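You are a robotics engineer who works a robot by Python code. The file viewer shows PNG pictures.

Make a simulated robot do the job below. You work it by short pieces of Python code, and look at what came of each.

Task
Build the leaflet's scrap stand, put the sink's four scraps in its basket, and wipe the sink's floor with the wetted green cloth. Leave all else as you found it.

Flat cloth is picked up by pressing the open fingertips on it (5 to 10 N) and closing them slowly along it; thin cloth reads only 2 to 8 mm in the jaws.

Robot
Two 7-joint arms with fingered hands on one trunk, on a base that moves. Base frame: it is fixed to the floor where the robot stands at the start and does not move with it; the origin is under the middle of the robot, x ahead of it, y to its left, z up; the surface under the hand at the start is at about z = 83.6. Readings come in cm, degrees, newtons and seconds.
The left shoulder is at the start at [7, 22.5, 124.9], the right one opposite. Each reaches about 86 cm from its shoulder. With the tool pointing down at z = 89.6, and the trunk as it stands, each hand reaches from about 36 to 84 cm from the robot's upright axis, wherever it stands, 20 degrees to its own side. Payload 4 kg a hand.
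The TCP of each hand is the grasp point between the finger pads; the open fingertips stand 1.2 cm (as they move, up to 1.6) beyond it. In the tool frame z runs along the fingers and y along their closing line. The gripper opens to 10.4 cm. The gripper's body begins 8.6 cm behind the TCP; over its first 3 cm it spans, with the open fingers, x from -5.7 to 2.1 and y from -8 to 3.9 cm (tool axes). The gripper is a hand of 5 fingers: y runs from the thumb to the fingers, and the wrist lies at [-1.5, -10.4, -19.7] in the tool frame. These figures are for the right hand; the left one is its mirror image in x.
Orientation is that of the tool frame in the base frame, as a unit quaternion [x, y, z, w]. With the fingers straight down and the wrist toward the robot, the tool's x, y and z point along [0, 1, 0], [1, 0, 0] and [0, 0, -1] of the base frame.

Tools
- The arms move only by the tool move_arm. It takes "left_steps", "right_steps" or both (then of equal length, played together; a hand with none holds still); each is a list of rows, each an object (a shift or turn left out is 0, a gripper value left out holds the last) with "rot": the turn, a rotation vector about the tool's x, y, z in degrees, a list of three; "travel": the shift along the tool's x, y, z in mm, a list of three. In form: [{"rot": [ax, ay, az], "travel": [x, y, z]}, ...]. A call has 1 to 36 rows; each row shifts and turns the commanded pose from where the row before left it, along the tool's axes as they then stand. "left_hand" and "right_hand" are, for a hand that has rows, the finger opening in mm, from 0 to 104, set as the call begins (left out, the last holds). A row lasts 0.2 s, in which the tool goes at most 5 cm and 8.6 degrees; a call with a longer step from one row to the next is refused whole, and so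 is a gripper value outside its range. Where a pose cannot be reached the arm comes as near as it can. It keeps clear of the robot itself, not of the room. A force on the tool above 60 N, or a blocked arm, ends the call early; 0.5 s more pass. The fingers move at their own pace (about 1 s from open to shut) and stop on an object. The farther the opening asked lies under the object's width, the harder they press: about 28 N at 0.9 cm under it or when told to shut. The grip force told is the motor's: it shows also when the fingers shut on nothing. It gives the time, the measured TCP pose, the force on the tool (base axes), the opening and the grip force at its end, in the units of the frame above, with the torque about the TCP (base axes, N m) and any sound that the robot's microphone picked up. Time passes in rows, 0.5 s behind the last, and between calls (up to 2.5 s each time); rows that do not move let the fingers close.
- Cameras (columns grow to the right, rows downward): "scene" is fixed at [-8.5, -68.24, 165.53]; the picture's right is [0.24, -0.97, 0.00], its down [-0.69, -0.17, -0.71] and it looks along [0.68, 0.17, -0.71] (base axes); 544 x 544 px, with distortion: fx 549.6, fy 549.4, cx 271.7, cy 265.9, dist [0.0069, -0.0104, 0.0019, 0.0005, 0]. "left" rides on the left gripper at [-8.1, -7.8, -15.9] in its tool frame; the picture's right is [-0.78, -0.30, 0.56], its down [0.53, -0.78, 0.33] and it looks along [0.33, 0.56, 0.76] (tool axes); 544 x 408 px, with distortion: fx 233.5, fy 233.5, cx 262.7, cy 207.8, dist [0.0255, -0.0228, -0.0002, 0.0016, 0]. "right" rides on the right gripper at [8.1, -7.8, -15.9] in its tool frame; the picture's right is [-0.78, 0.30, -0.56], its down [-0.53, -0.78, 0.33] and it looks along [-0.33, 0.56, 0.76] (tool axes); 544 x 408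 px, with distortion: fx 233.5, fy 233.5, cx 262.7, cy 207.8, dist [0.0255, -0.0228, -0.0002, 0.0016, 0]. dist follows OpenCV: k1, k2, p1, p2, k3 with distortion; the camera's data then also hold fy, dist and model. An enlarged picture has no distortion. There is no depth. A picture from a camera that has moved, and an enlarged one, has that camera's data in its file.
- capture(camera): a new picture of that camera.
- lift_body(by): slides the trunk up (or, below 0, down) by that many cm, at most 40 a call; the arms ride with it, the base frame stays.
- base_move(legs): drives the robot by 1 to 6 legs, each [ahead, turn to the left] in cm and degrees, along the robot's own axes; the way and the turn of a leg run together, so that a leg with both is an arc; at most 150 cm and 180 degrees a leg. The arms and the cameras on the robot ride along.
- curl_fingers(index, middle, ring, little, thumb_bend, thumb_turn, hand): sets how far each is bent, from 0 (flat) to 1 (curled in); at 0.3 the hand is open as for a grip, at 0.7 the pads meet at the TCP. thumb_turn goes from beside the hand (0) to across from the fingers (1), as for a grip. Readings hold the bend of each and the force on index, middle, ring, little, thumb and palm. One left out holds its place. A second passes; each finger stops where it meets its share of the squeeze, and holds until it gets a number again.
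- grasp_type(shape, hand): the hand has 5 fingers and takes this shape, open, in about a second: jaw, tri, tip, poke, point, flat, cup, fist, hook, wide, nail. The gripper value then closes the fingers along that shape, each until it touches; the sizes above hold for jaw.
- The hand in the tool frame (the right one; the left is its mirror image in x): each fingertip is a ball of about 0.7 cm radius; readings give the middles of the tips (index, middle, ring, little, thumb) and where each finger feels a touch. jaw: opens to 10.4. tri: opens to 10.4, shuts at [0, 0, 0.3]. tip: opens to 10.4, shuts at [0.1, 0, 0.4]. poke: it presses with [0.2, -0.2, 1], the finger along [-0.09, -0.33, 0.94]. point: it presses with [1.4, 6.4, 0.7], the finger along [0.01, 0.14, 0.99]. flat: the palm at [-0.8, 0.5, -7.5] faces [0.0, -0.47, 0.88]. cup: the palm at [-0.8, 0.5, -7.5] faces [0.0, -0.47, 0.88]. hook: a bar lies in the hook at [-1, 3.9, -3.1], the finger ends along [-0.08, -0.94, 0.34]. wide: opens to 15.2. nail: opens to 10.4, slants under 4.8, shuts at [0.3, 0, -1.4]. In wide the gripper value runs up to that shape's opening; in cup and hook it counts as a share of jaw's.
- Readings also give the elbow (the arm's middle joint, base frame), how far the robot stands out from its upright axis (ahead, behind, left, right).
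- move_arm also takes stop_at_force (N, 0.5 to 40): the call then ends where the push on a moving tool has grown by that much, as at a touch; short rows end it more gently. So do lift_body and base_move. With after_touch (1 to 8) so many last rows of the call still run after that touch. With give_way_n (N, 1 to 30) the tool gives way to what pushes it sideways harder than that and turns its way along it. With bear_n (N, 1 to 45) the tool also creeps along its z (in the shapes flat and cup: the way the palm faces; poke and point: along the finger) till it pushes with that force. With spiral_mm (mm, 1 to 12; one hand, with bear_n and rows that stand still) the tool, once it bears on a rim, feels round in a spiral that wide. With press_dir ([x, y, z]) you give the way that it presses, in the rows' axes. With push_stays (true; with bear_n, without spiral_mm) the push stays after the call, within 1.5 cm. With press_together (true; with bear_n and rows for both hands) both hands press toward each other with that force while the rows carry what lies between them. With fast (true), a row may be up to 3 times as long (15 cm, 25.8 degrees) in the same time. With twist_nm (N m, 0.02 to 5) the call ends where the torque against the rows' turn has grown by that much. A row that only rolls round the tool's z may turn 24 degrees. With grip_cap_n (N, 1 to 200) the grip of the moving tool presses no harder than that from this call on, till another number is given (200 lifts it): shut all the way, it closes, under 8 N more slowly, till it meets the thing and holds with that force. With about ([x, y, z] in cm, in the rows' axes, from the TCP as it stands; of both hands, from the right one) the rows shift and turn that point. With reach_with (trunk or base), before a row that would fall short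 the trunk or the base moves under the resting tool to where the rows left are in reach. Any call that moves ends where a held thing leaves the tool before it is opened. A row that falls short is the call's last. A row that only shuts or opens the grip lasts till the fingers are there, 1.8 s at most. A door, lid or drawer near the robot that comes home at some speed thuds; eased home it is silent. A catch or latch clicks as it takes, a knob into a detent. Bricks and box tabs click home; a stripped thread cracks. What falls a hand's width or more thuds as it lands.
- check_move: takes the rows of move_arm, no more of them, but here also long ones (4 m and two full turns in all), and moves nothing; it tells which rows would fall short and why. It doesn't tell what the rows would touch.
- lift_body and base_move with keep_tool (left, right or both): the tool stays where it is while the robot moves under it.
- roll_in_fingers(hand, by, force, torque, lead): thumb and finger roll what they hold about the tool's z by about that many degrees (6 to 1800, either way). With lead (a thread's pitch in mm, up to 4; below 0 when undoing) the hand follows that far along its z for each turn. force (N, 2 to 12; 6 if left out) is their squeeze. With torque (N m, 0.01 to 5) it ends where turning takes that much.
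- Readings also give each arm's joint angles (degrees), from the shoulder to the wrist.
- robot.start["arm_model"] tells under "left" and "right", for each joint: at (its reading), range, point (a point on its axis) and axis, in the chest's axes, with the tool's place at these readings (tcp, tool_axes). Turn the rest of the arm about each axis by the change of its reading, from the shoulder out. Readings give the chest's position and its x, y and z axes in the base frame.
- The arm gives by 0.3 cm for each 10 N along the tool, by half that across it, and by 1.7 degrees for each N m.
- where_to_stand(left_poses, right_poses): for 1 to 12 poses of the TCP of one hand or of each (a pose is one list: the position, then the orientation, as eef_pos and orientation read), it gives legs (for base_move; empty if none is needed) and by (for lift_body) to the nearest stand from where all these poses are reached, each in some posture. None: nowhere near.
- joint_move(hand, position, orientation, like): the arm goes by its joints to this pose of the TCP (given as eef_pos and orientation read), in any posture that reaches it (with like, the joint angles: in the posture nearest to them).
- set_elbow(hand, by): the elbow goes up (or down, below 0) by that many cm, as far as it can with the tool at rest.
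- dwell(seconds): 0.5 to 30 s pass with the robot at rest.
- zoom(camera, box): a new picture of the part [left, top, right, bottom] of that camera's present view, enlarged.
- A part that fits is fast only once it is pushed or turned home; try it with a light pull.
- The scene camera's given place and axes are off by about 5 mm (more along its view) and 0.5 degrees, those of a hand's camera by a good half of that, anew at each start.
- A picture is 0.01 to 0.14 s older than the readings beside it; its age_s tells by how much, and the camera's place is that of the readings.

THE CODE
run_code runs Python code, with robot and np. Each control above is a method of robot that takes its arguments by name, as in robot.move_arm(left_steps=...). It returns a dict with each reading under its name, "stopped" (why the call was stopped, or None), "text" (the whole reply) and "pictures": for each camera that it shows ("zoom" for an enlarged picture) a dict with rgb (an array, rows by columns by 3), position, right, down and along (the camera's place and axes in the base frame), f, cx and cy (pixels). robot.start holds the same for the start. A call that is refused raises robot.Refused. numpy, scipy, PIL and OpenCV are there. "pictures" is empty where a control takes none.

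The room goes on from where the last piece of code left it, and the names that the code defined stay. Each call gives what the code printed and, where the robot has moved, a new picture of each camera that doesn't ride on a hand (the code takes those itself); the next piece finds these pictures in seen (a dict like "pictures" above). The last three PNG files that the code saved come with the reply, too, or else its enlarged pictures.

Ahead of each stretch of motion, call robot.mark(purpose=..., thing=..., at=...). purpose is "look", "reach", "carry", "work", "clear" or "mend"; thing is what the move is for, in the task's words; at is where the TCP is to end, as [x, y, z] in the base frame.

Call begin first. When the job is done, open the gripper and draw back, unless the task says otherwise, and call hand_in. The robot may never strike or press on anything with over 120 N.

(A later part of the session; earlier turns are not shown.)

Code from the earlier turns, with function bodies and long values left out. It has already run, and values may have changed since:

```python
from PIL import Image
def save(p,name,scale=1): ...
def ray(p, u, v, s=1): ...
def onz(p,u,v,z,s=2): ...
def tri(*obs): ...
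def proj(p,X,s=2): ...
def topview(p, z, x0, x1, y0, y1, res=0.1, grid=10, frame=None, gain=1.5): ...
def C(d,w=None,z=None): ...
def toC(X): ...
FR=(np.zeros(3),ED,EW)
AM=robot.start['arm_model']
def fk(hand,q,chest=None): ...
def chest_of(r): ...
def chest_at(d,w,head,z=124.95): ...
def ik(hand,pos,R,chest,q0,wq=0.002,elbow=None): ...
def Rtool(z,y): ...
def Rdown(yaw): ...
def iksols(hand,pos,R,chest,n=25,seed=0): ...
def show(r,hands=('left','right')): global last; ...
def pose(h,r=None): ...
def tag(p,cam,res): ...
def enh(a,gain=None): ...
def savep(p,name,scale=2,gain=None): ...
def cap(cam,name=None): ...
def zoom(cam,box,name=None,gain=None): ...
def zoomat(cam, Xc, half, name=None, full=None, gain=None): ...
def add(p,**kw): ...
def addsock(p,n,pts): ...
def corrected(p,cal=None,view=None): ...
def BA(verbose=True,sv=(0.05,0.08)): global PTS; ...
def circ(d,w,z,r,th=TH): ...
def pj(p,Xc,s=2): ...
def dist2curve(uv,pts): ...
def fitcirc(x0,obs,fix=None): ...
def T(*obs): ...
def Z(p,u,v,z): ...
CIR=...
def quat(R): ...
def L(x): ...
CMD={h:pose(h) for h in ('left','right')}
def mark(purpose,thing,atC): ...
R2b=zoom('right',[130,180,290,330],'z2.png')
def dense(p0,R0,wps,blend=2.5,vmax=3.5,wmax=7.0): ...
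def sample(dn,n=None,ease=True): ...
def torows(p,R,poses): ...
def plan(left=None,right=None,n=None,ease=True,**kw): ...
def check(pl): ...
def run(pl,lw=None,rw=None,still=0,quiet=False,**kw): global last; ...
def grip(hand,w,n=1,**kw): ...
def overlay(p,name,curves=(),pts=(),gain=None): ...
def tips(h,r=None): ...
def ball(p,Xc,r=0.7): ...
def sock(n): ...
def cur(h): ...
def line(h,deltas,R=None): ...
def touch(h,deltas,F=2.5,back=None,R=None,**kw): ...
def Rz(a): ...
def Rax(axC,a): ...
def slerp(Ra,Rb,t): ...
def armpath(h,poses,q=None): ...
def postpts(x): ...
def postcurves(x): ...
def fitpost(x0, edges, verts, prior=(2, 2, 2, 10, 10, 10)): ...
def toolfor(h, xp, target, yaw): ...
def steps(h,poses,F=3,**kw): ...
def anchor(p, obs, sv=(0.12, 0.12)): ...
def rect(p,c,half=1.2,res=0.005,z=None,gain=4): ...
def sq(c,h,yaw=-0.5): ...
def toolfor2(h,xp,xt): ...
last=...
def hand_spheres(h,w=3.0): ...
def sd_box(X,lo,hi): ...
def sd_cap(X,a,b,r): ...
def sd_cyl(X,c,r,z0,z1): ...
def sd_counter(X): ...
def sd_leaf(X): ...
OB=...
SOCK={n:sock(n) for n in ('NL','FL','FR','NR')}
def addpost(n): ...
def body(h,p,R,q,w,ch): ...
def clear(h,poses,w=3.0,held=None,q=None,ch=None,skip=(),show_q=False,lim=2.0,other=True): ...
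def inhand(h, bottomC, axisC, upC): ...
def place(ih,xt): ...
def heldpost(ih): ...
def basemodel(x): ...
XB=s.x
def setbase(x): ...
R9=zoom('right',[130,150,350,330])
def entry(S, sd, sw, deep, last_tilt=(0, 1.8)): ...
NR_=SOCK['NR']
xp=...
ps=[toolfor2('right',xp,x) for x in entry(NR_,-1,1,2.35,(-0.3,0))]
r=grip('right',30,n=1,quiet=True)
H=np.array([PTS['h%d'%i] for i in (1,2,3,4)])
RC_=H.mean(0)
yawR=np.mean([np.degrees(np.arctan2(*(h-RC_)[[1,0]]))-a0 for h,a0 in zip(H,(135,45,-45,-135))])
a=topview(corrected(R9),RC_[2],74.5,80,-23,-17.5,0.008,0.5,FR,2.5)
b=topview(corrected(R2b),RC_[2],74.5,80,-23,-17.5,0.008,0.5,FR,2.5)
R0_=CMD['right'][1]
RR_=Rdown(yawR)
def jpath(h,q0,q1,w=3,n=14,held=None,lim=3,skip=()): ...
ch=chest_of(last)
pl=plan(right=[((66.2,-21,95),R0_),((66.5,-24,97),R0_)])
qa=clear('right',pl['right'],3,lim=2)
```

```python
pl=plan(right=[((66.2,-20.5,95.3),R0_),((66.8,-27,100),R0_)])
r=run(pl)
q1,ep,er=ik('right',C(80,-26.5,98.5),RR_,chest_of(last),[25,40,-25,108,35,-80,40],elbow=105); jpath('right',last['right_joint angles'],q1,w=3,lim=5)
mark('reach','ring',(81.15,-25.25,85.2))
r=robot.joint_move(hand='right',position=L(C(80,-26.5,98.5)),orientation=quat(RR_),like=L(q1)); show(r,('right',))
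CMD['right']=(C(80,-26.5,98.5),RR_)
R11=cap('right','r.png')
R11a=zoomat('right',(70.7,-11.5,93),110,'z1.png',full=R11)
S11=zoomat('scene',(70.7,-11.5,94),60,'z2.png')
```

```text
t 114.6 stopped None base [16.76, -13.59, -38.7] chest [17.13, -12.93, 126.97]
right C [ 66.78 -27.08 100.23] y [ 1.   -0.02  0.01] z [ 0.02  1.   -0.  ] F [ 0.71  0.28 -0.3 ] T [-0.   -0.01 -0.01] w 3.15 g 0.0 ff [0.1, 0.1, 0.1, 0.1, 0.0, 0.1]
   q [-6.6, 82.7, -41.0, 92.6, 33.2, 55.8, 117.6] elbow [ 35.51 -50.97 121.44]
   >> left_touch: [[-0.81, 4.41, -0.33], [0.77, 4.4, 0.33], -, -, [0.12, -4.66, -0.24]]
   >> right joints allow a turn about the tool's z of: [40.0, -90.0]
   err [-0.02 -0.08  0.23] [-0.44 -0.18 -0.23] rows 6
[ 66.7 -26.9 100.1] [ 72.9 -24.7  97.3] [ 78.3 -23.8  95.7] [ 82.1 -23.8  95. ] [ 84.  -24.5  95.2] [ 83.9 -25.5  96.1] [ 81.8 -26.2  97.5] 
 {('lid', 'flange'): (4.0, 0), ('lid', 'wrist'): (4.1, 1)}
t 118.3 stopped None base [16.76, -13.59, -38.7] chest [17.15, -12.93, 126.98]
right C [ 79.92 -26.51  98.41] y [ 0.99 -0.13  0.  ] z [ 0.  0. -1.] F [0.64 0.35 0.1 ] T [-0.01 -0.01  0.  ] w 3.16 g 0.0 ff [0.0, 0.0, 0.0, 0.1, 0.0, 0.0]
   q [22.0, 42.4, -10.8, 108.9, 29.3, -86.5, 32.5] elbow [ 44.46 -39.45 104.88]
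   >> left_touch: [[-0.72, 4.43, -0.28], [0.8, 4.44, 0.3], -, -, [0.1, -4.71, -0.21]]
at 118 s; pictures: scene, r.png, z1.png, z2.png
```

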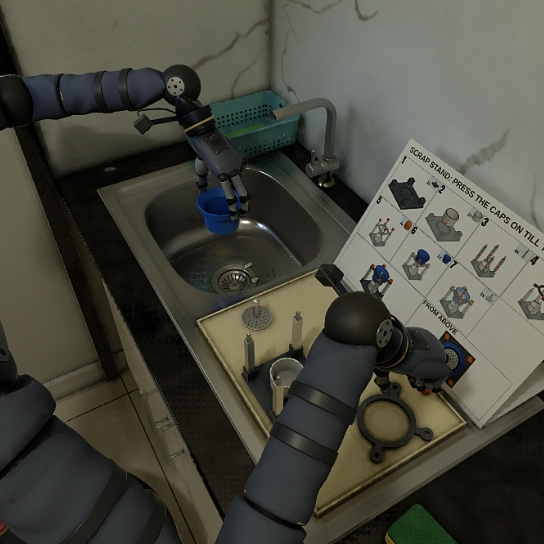

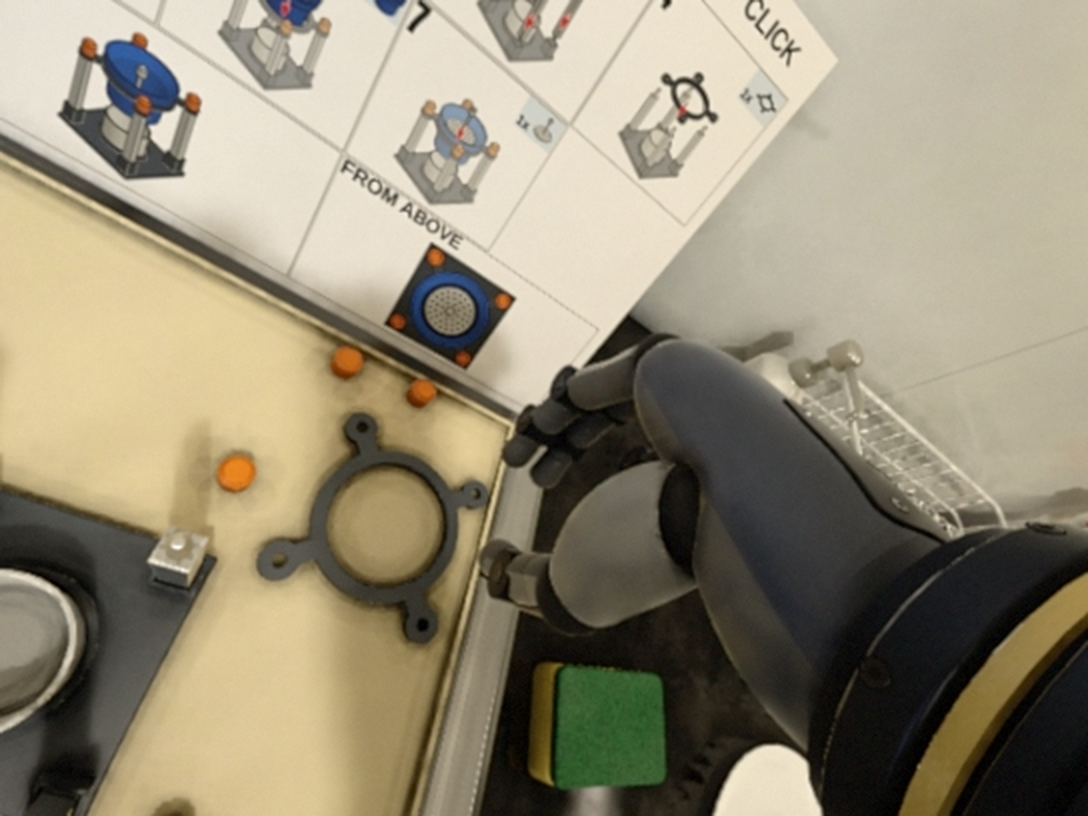

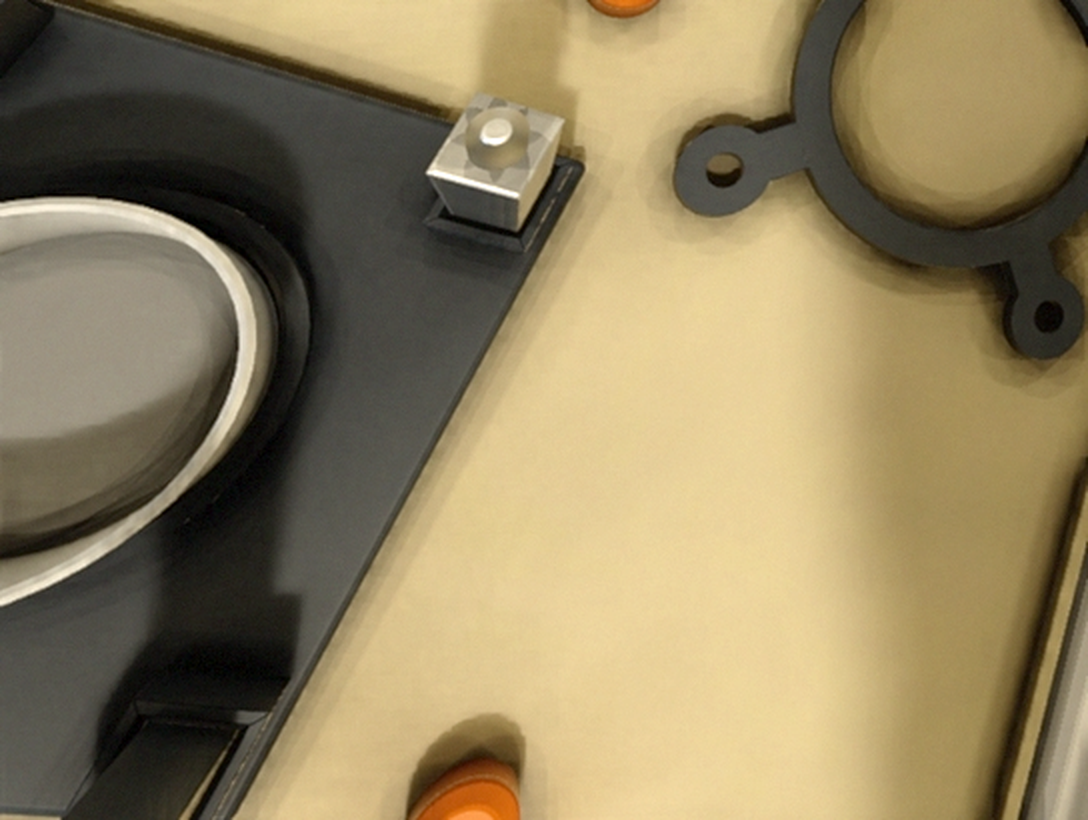

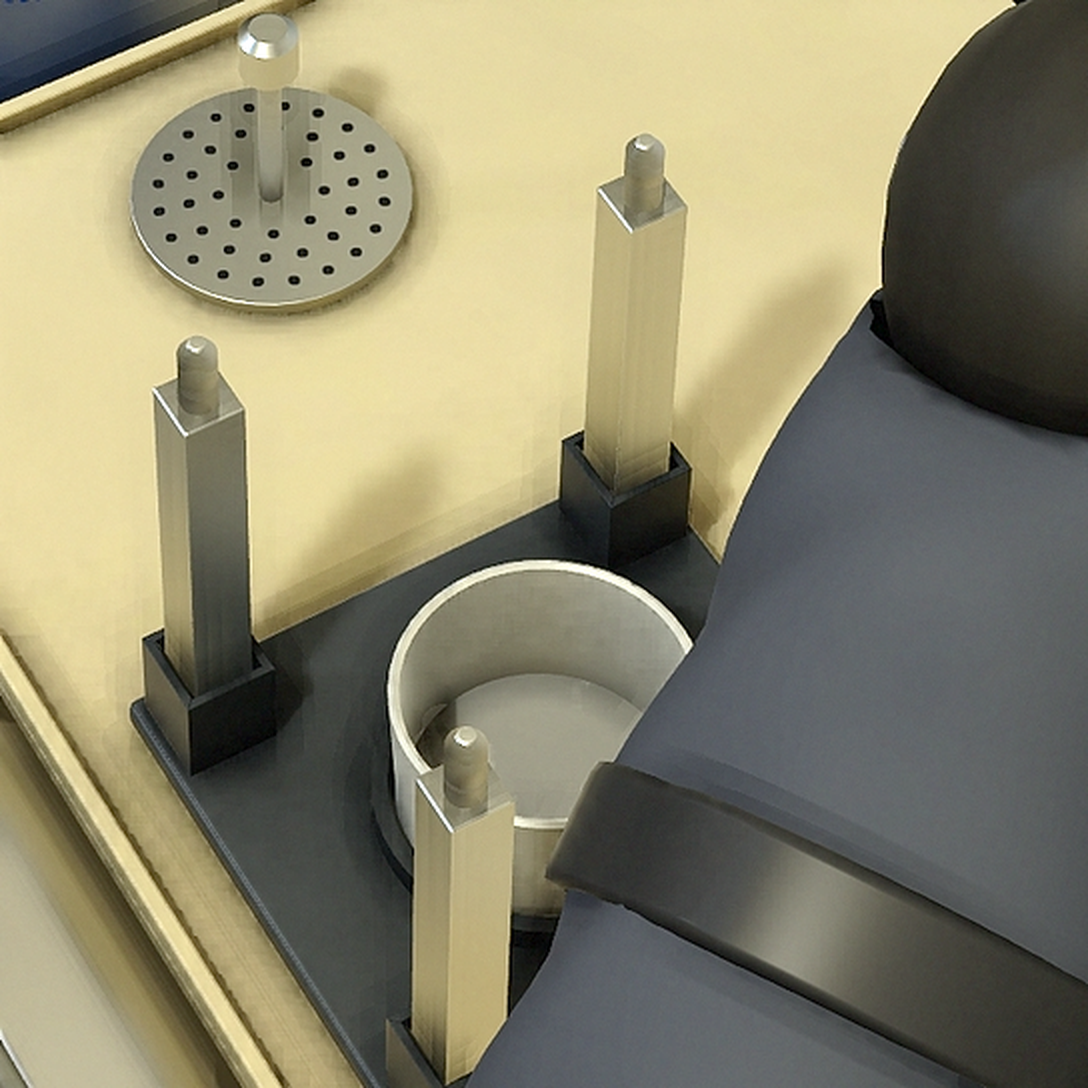

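```python
import inspect
show(last)
print(CMD)
```

```text
t 118.3 stopped None base [16.76, -13.59, -38.7] chest [17.15, -12.93, 126.98]
left C [75.87 22.12 98.86] y [ 0.26 -0.97  0.  ] z [ 0. -0. -1.] F [ 0.57 -0.71 -0.3 ] T [-0.01  0.01  0.02] w 8.72 g 9.8 ff [6.2, 2.6, 0.0, 0.1, 8.7, 0.1]
   q [63.2, 38.6, -63.3, 84.3, 94.1, -69.1, -45.4] elbow [ 47.67  47.91 115.98]
right C [ 79.92 -26.51  98.41] y [ 0.99 -0.13  0.  ] z [ 0.  0. -1.] F [0.64 0.35 0.1 ] T [-0.01 -0.01  0.  ] w 3.16 g 0.0 ff [0.0, 0.0, 0.0, 0.1, 0.0, 0.0]
   q [22.0, 42.4, -10.8, 108.9, 29.3, -86.5, 32.5] elbow [ 44.46 -39.45 104.88]
   >> left_touch: [[-0.72, 4.43, -0.28], [0.8, 4.44, 0.3], -, -, [0.1, -4.71, -0.21]]
{'left': (array([ 69.3 , -38.18,  99.  ]), array([[ 0.87, -0.5 ,  0.  ],
       [-0.5 , -0.87, -0.  ],
       [ 0.  ,  0.  , -1.  ]])), 'right': (array([ 37.83, -75.31,  98.5 ]), array([[ 0.79,  0.61,  0.  ],
       [ 0.61, -0.79,  0.  ],
       [ 0.  ,  0.  , -1.  ]]))}
at 118 s; pictures: none, as the robot has not moved
```

```python
R12=cap('right'); L12=cap('left')
print(RC_,yawR,{k:PTS[k] for k in PTS})
ring=lambda c,z=84.8:[circ(c[0],c[1],z,4.8),circ(c[0],c[1],z,3.87)]
overlay(R12,'a.png',ring(RC_),[PTS['h%d'%i] for i in (1,2,3,4)]+[np.r_[SOCK[k][:2],96.55] for k in SOCK])
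overlay(L12,'b.png',[],[np.r_[SOCK[k][:2],96.55] for k in SOCK])
S12=zoomat('scene',(72,-14,90),60)
overlay(S12,'c.png',ring(RC_),[np.r_[SOCK[k][:2],96.55] for k in SOCK])
```

```text
[ 81.15 -25.23  84.81] -7.333898216099021 {'A1': array([66.85,  6.12, 85.29]), 'A2': array([67.98,  5.71, 85.33]), 'Bsl': array([89.88,  6.24, 85.26]), 'Csf': array([80.62, -1.96, 85.25]), 'Csn': array([79.43, -1.94, 85.21]), 'Dbf': array([ 69.08, -20.23,  85.08]), 'Dsf': array([ 72.35, -29.59,  85.15]), 'cap1': array([ 64.97, -20.73,  85.63]), 'cap2': array([ 80.72, -16.12,  85.54]), 'cap3': array([ 90.02, -18.64,  85.6 ]), 'cap4': array([ 90.55, -24.03,  85.49]), 'drain': array([82.54, 32.  , 64.23]), 'h1': array([ 77.18, -20.06,  84.77]), 'h2': array([ 86.31, -21.23,  84.81]), 'h3': array([ 85.11, -30.39,  84.84]), 'h4': array([ 76.01, -29.23,  84.82]), 'knob': array([73.71,  4.12, 89.6 ]), 'levertip': array([105.4 ,  33.4 ,  94.44]), 'lfBL': array([94.03,  7.11, 85.17]), 'lfDiv': array([ 93.82, -13.05,  85.21]), 'sFL1': array([74.5 , -6.03, 87.08]), 'sFL2': array([76.3 , -6.05, 87.08]), 'sFL3': array([76.28, -7.85, 87.08]), 'sFL4': array([74.48, -7.83, 87.08]), 'sFR1': array([ 74.4 , -15.23,  87.08]), 'sFR2': array([ 76.2 , -15.24,  87.08]), 'sFR3': array([ 76.18, -17.04,  87.08]), 'sFR4': array([ 74.38, -17.03,  87.08]), 'sNL1': array([65.3 , -5.93, 87.08]), 'sNL2': array([67.1 , -5.95, 87.08]), 'sNL3': array([67.08, -7.75, 87.08]), 'sNL4': array([65.28, -7.73, 87.08]), 'sNR1': array([ 65.2 , -15.13,  87.08]), 'sNR2': array([ 67.  , -15.15,  87.08]), 'sNR3': array([ 66.98, -16.95,  87.08]), 'sNR4': array([ 65.18, -16.93,  87.08]), 'trayFL': array([92.45,  8.81, 84.6 ]), 'trayNL': array([63.49,  9.1 , 84.57])}
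at 118 s; pictures: a.png, b.png, c.png
```

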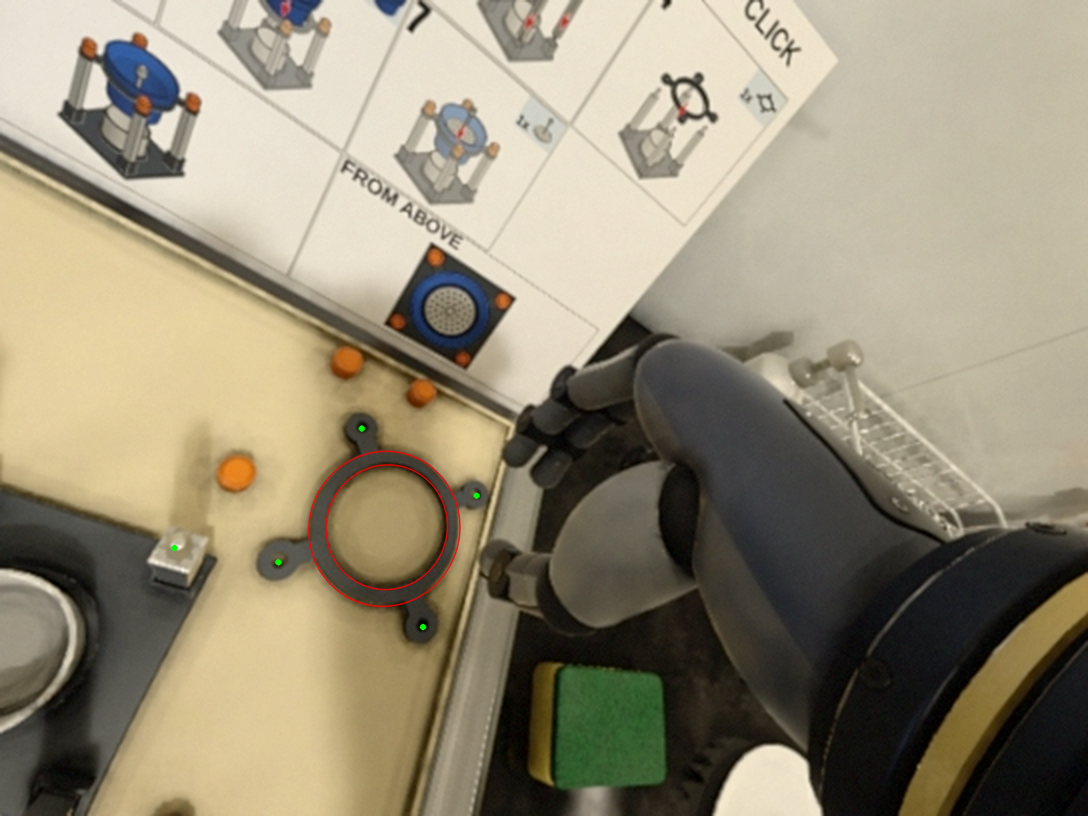

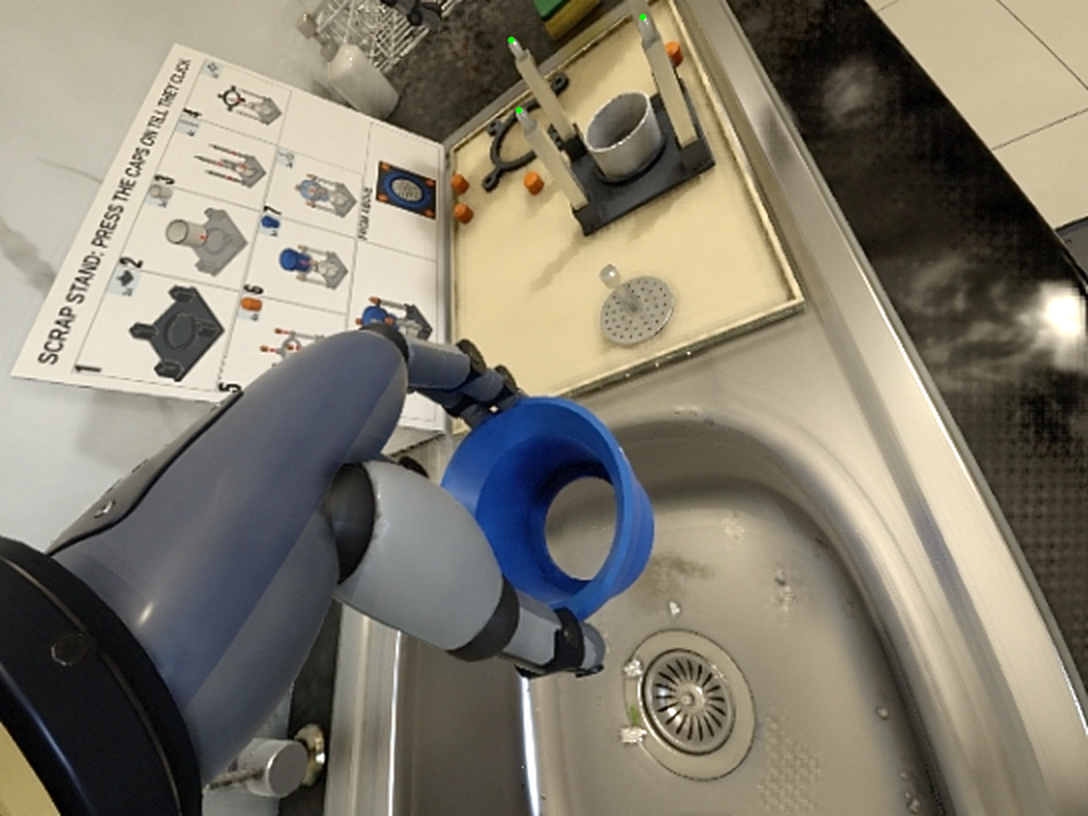

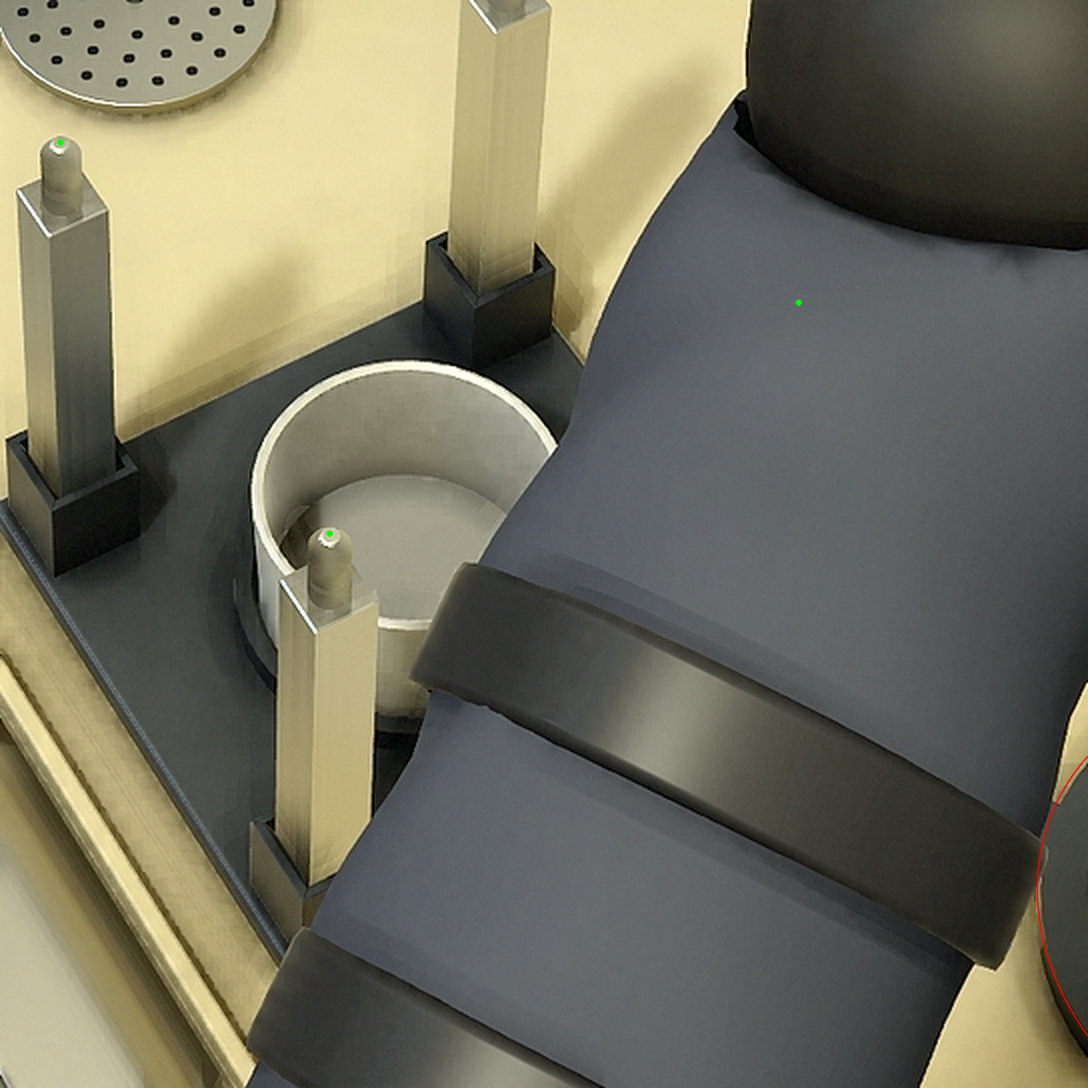

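```python
mark('reach','ring',(RC_[0],RC_[1],85.35))
pl=plan(right=[((RC_[0]-0.2,RC_[1]-0.2,93),RR_),((RC_[0],RC_[1],86.8),RR_)],n=7)
clear('right',pl['right'],w=10.4,show_q=3,lim=3)
check(pl)
r=run(pl,rw=104)
print(tips('right'))
R13=cap('right')
R13z=zoomat('right',(RC_[0],RC_[1],85),110,full=R13)
overlay(R13z,'a.png',ring(RC_),[PTS['h%d'%i] for i in (1,2,3,4)]+[x for x in tips('right')] )
```

```text
0 [ 80.1 -26.4  97.8] [ 22.  42. -11. 108.  29. -86.  32.] 0.0 0.0 elb [ 44. -39. 105.]
3 [ 81.  -25.4  91.3] [ 18.  39. -14. 102.  23. -77.  33.] 0.0 0.0 elb [ 43. -38. 103.]
6 [ 81.2 -25.2  86.8] [ 16.  37. -16.  97.  20. -70.  33.] 0.0 0.0 elb [ 42. -37. 102.]
clearances<3: {('counter', 'tip'): (1.6, 6)}
every row is in reach
right fingertips at the last pose, as now bent (base frame): [[41.6, -76.4, 86.4], [40.3, -77.5, 86.4], [37.1, -76.2, 92.3], [36.1, -76.8, 93.0], [38.1, -73.4, 86.5]]
t 120.1 stopped None base [16.76, -13.59, -38.7] chest [17.13, -12.92, 126.98]
right C [ 81.3  -25.14  86.8 ] y [ 0.99 -0.13  0.  ] z [ 0.  0. -1.] F [-0.07  0.07 -0.3 ] T [ 0.    0.04 -0.03] w 9.76 g 0.0 ff [0.0, 0.0, 0.0, 0.0, 0.0, 0.0]
   q [15.9, 36.3, -15.8, 97.1, 20.3, -69.9, 32.7] elbow [ 42.39 -36.62 101.76]
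   >> left_touch: [[-0.83, 4.4, -0.33], [0.82, 4.35, 0.24], -, -, [0.11, -4.66, -0.22]]
   >> right joints allow a turn about the tool's z of: [160.0, -150.0]
   err [0.15 0.08 0.  ] [ 0.21 -0.1   0.04] rows 7
[[ 87.18 -25.02  86.57]
 [ 87.04 -26.72  86.43]
 [ 80.25 -27.54  92.3 ]
 [ 80.06 -28.77  92.99]
 [ 75.44 -24.34  86.68]]
at 120 s; pictures: scene, a.png
```

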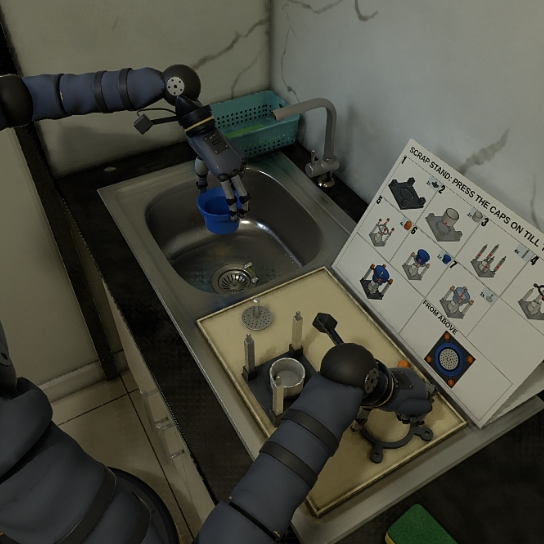

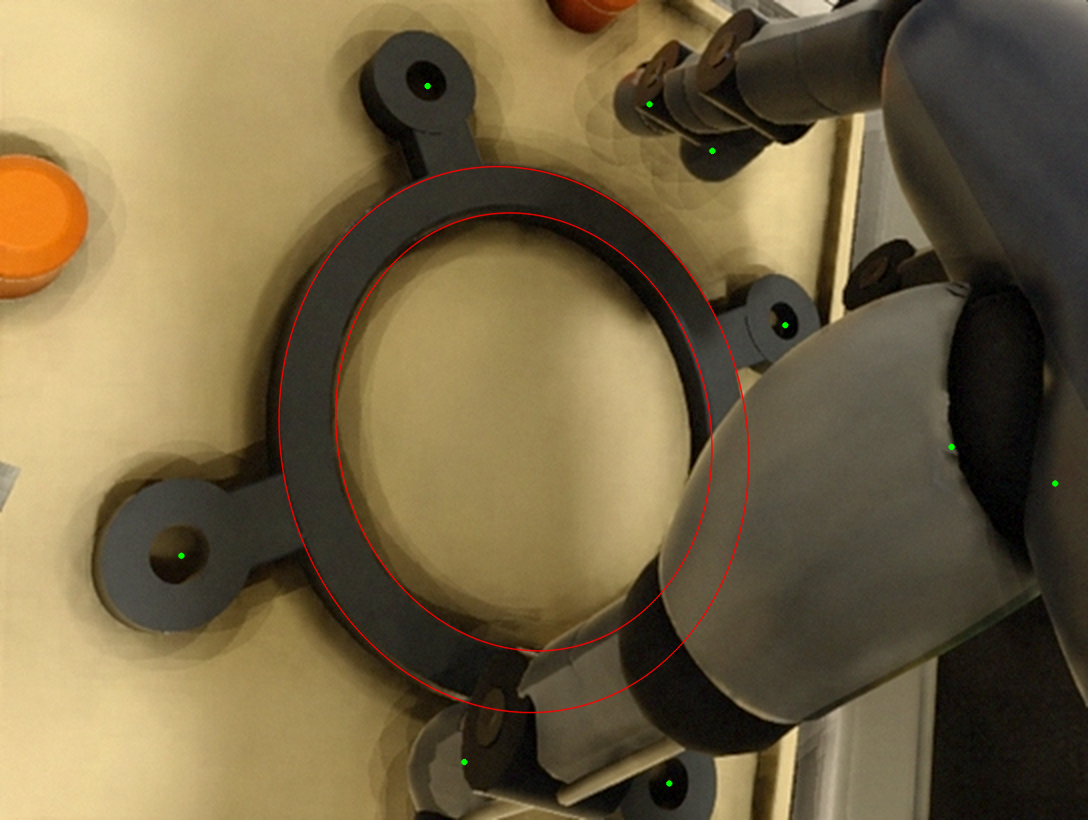

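```python
xa=toC(RR_[:,0])
RG=Rax(xa,-1.0)@RR_
print(toC(RG[:,1]),toC(RG[:,2]))
r=touch('right',[(-0.12,-0.03,-0.7),(0,0,-0.5),(0,0,-0.3),(0,0,-0.3),(0,0,-0.2)],F=3,R=RG)
print(tips('right'))
print(last.get('right_touch'))
```

```text
[ 0.99 -0.13  0.02] [ 0.02 -0.   -1.  ]
t 123.9 stopped stopped in row 5 (right hand): the force on the tool changed by as much as was asked; the commanded pose now lies on the row's line, as far along as the tool got base [16.76, -13.59, -38.7] chest [17.04, -13.02, 127.05]
right C [ 81.09 -25.19  85.32] y [ 0.99 -0.13  0.02] z [ 0.02 -0.01 -1.  ] F [ 0.71 -0.14  0.3 ] T [-0.03 -0.11  0.05] w 9.76 g 0.1 ff [0.0, 1.5, 0.0, 0.0, 0.0, 0.0]
   q [14.3, 35.5, -16.2, 96.1, 18.1, -67.0, 33.3] elbow [ 41.55 -36.32 100.96]
   >> left_touch: [[-0.77, 4.46, -0.28], [0.87, 4.4, 0.28], -, -, [0.08, -4.65, -0.18]]
   >> right_touch: [-, [-0.93, 6.19, 1.27], -, -, -]
   >> right joints allow a turn about the tool's z of: [160.0, -150.0]
   >> stopped in row 5 (right hand): the force on the tool changed by as much as was asked; the commanded pose now lies on the row's line, as far along as the tool got
   cmd [ 81.03 -25.26  85.32]
[[ 86.97 -25.06  85.18]
 [ 86.91 -26.79  85.08]
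 [ 79.96 -27.53  90.83]
 [ 79.76 -28.75  91.53]
 [ 75.23 -24.39  85.11]]
[None, [-0.93, 6.19, 1.27], None, None, None]
at 124 s; pictures: scene
```

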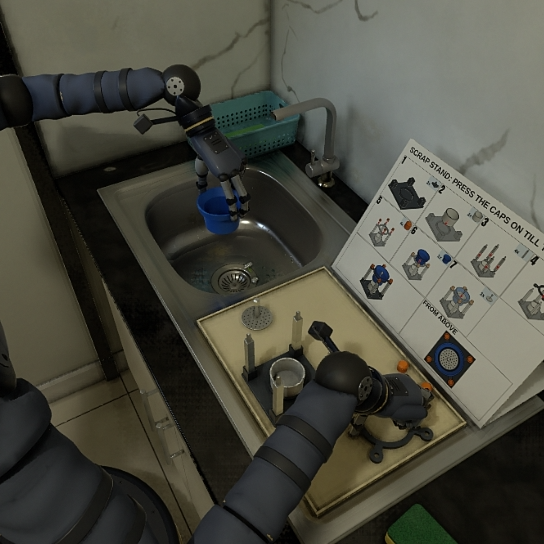

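```python
r=grip('right',0,n=5,grip_cap_n=8,bear_n=3)
print(tips('right'))
R14=cap('right')
R14z=zoomat('right',(RC_[0],RC_[1],85),110,full=R14)
overlay(R14z,'a.png',ring(RC_),[PTS['h%d'%i] for i in (1,2,3,4)]+[x for x in tips('right')] )
S14=zoomat('scene',(RC_[0],RC_[1],85),50,'b.png')
```

```text
t 127.8 stopped None base [16.76, -13.59, -38.7] chest [17.04, -13.02, 127.05]
right C [ 81.1  -25.24  85.34] y [ 0.99 -0.13  0.02] z [ 0.02 -0.01 -1.  ] F [-0.78 -0.21  3.8 ] T [-0.06  0.01  0.  ] w 8.96 g 7.5 ff [3.7, 4.9, 0.0, 0.0, 8.4, 0.1]
   q [14.2, 35.6, -16.1, 96.1, 18.0, -67.0, 33.3] elbow [ 41.3  -36.34 101.33]
   >> left_touch: [[-0.81, 4.35, -0.27], [0.89, 4.43, 0.18], -, -, [0.09, -4.68, -0.19]]
   >> right_touch: [[0.78, 4.58, 0.39], [-0.87, 4.94, 0.75], -, -, [-0.14, -4.81, 0.37]]
   >> right joints allow a turn about the tool's z of: [160.0, -150.0]
   err [0.07 0.02 0.02] [-0.22  0.02 -0.  ] rows 5
[[ 86.31 -24.96  85.08]
 [ 86.16 -26.82  85.11]
 [ 79.88 -27.58  91.47]
 [ 79.72 -28.6   92.22]
 [ 75.89 -24.62  84.92]]
at 128 s; pictures: scene, a.png, b.png
```

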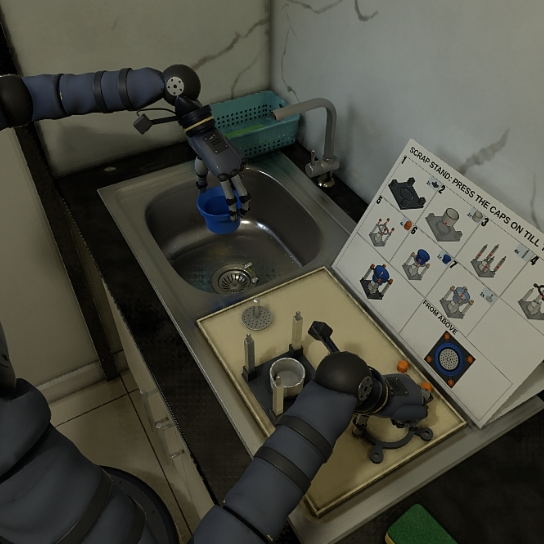

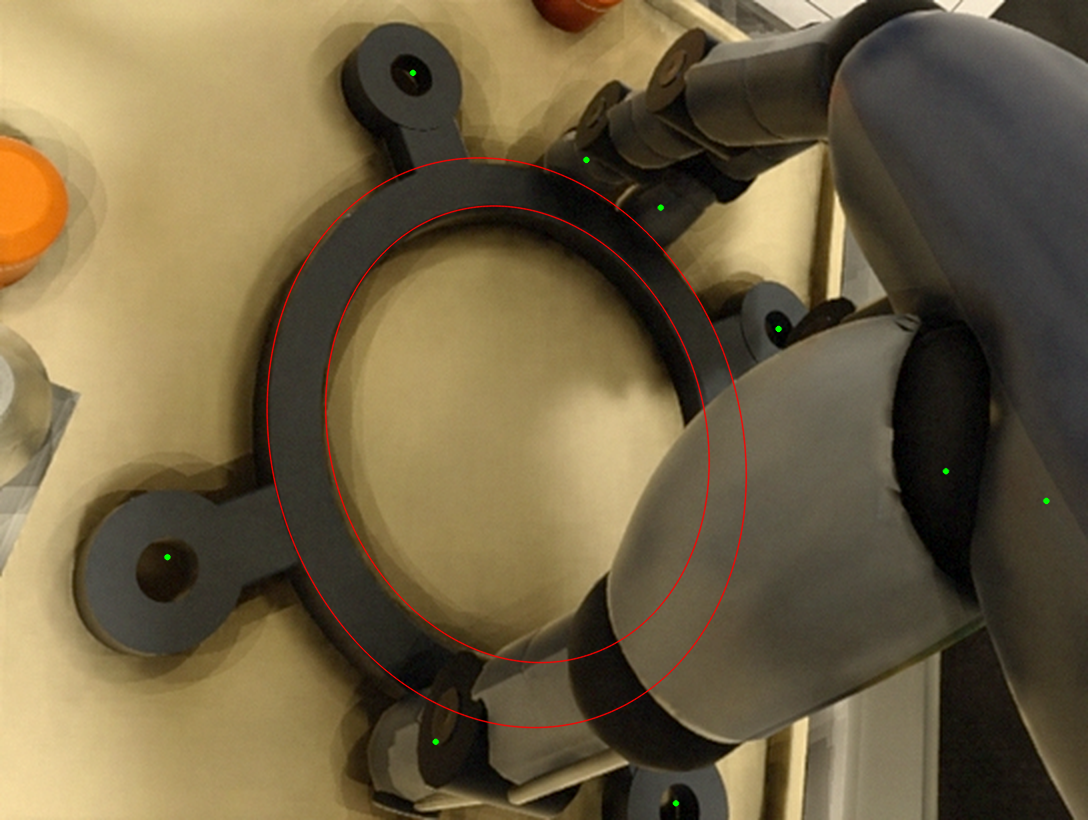

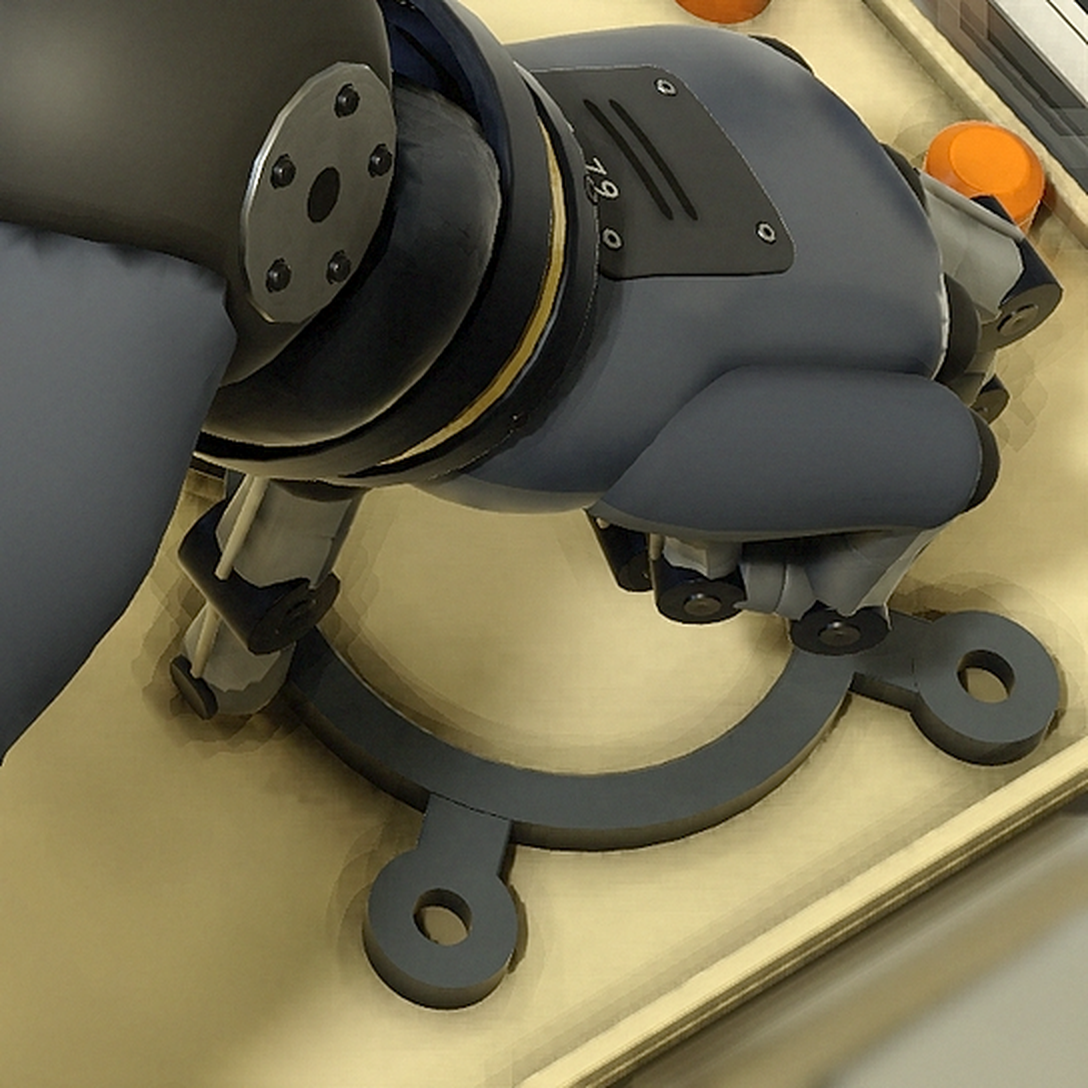

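```python
mark('carry','ring',(XB[0],XB[1],96.1))
CMD['right']=(CMD['right'][0],RG)
r=run(line('right',[(0,0,0.3),(0,0,0.5),(0,0,0.8),(0,0,1.0)]))
print(tips('right'))
R15=cap('right')
R15z=zoomat('right',(RC_[0],RC_[1],87.5),110,'a.png',full=R15)
S15=zoomat('scene',(RC_[0],RC_[1],87.5),50,'b.png')
```

```text
t 129.0 stopped None base [16.76, -13.59, -38.7] chest [17.06, -13.07, 127.05]
right C [ 81.   -25.18  87.65] y [ 0.99 -0.13  0.02] z [ 0.02 -0.01 -1.  ] F [ 0.14  0.   -0.1 ] T [0.03 0.   0.01] w 8.96 g 9.0 ff [3.7, 3.7, 0.1, 0.1, 7.4, 0.0]
   q [15.4, 36.6, -15.3, 98.9, 19.6, -70.6, 33.1] elbow [ 41.71 -36.61 101.62]
   >> left_touch: [[-0.83, 4.36, -0.32], [0.82, 4.42, 0.18], -, -, [0.1, -4.67, -0.18]]
   >> right_touch: [[0.77, 4.66, 0.4], [-0.81, 4.74, 0.57], -, -, [-0.12, -4.76, 0.26]]
   >> right joints allow a turn about the tool's z of: [180.0, -180.0]
   err [-0.1   0.06 -0.29] [-0.17  0.12 -0.  ] rows 4
[[ 86.21 -24.9   87.38]
 [ 86.06 -26.76  87.41]
 [ 80.21 -27.58  94.25]
 [ 79.85 -28.79  94.73]
 [ 75.79 -24.56  87.24]]
at 129 s; pictures: scene, a.png, b.png
```

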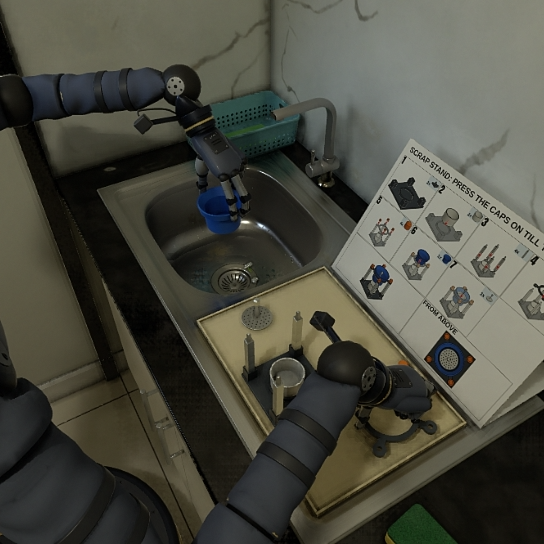

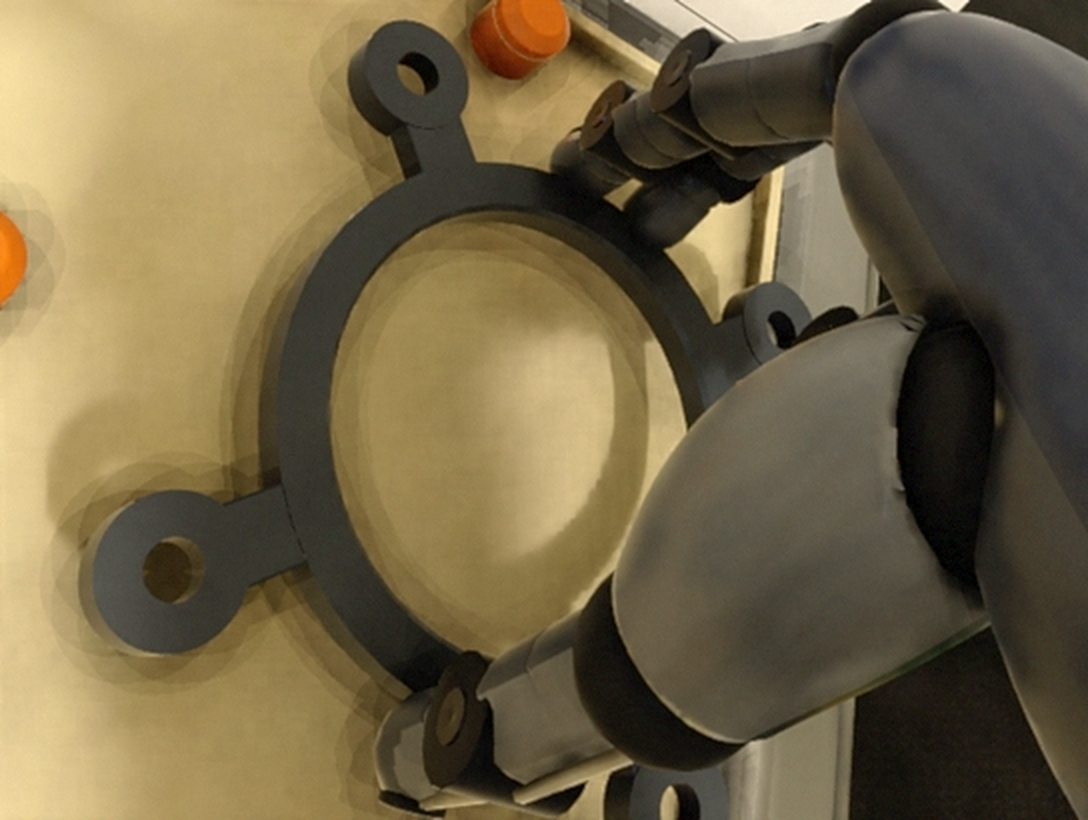

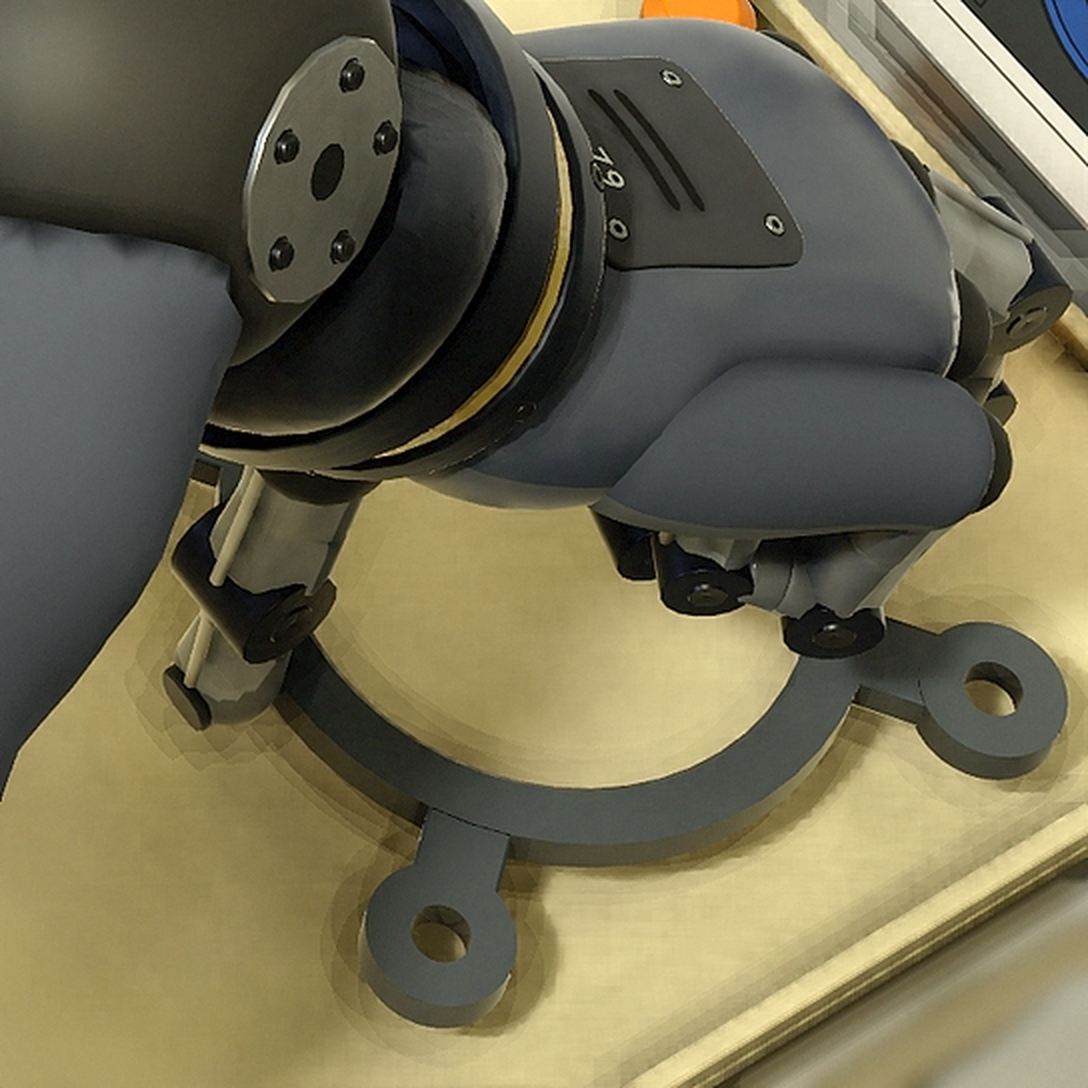

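```python
p,R=CMD['right']; CMD['right']=(p+np.array([0,0,-0.2]),R)
print(XB)
RP=Rz(-0.59+7.33)@RG
print(toC(RP[:,1]),toC(RP[:,2]))
held=[[x,y,0.85,1.3] for x in (-4.6,4.6) for y in (-4.6,4.6)]+[[4.3*np.cos(a),4.3*np.sin(a),0.85,0.6] for a in np.arange(0,6.28,0.3)]
pl=plan(right=[((81.3,-25.4,95),RG),((80.8,-24.8,99.0),RG),((78,-21,99.8),slerp(RG,RP,0.3)),((72.5,-13.8,99.6),slerp(RG,RP,0.9)),((XB[0],XB[1],98.5),RP)],n=14)
clear('right',pl['right'],w=9,held=held,show_q=4,lim=2)
check(pl)
```

```text
[ 70.74 -11.49  87.08  -0.59]
[ 1.   -0.01  0.02] [ 0.02 -0.   -1.  ]
0 [ 81.1 -25.3  88.5] [ 16.  37. -15. 100.  20. -72.  33.] 0.0 0.0 elb [ 42. -37. 102.]
4 [ 81.  -25.   97.5] [ 23.  40. -13. 108.  26. -85.  33.] 0.0 0.0 elb [ 45. -38. 104.]
8 [ 76.2 -18.7  99.7] [ 23.  37. -17. 120.  23. -95.  38.] 0.0 0.0 elb [ 45. -37. 103.]
12 [ 71.1 -11.9  98.7] [  21.   32.  -25.  129.   16. -101.   44.] 0.0 0.0 elb [ 45. -34. 101.]
13 [ 70.7 -11.5  98.5] [  21.   31.  -26.  129.   15. -101.   44.] 0.0 0.0 elb [ 44. -34. 101.]
clearances<2: {('sockets', 'held'): (1.9, 0), ('postFR', 'held'): (-0.3, 13), ('postFL', 'held'): (-0.3, 13), ('postNL', 'held'): (-0.4, 13), ('postNR', 'held'): (-0.4, 13)}
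every row is in reach
right fingertips at the last pose, as now bent (base frame): [[46.1, -61.1, 98.1], [44.9, -62.4, 98.1], [39.7, -59.4, 105.0], [38.8, -60.2, 105.5], [38.3, -54.3, 98.0]]
at 129 s; pictures: scene
```

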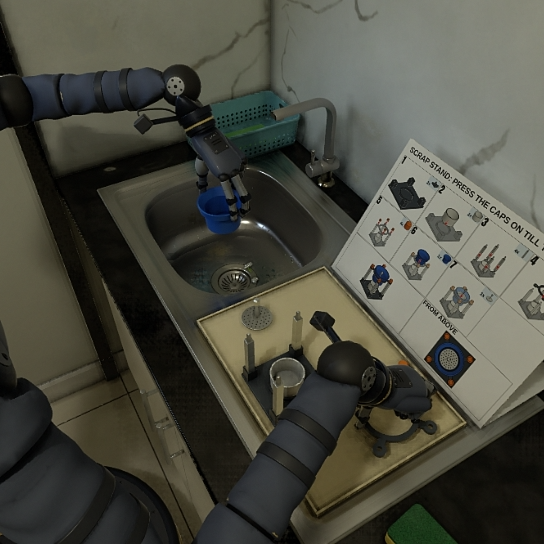

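```python
r=run(pl)
print(AM['right']['range'])
R16=cap('right'); L16=cap('left')
R16z=zoomat('right',(XB[0],XB[1],97),120,'a.png',full=R16)
S16=zoomat('scene',(XB[0],XB[1],96),50,'b.png')
L16z=zoomat('left',(XB[0],XB[1],96.5),70,'c.png',full=L16)
```

```text
t 132.2 stopped None base [16.76, -13.59, -38.7] chest [17.06, -13.07, 127.05]
right C [ 70.63 -11.29  98.45] y [ 1.   -0.01  0.02] z [ 0.02 -0.   -1.  ] F [ 0.21 -0.49 -0.4 ] T [ 0.01 -0.01 -0.01] w 8.74 g 8.7 ff [4.3, 3.4, 0.0, 0.0, 7.4, 0.0]
   q [20.4, 30.7, -25.9, 129.4, 14.7, -101.4, 43.5] elbow [ 44.24 -33.18 100.9 ]
   >> left_touch: [[-0.83, 4.31, -0.35], [0.89, 4.35, 0.34], -, -, [0.08, -4.73, -0.19]]
   >> right_touch: [[0.79, 4.65, 0.39], [-0.79, 4.64, 0.48], -, -, [0.02, -4.6, 0.35]]
   >> right joints allow a turn about the tool's z of: [20.0, -240.0]
   err [-0.11  0.2  -0.05] [-0.03  0.02  0.  ] rows 14
[[-66.0, 170.0], [-23.0, 147.0], [-147.0, 147.0], [2.0, 144.0], [-164.0, 164.0], [-115.0, 115.0], [-172.0, 172.0]]
at 132 s; pictures: scene, a.png, b.png, c.png
```

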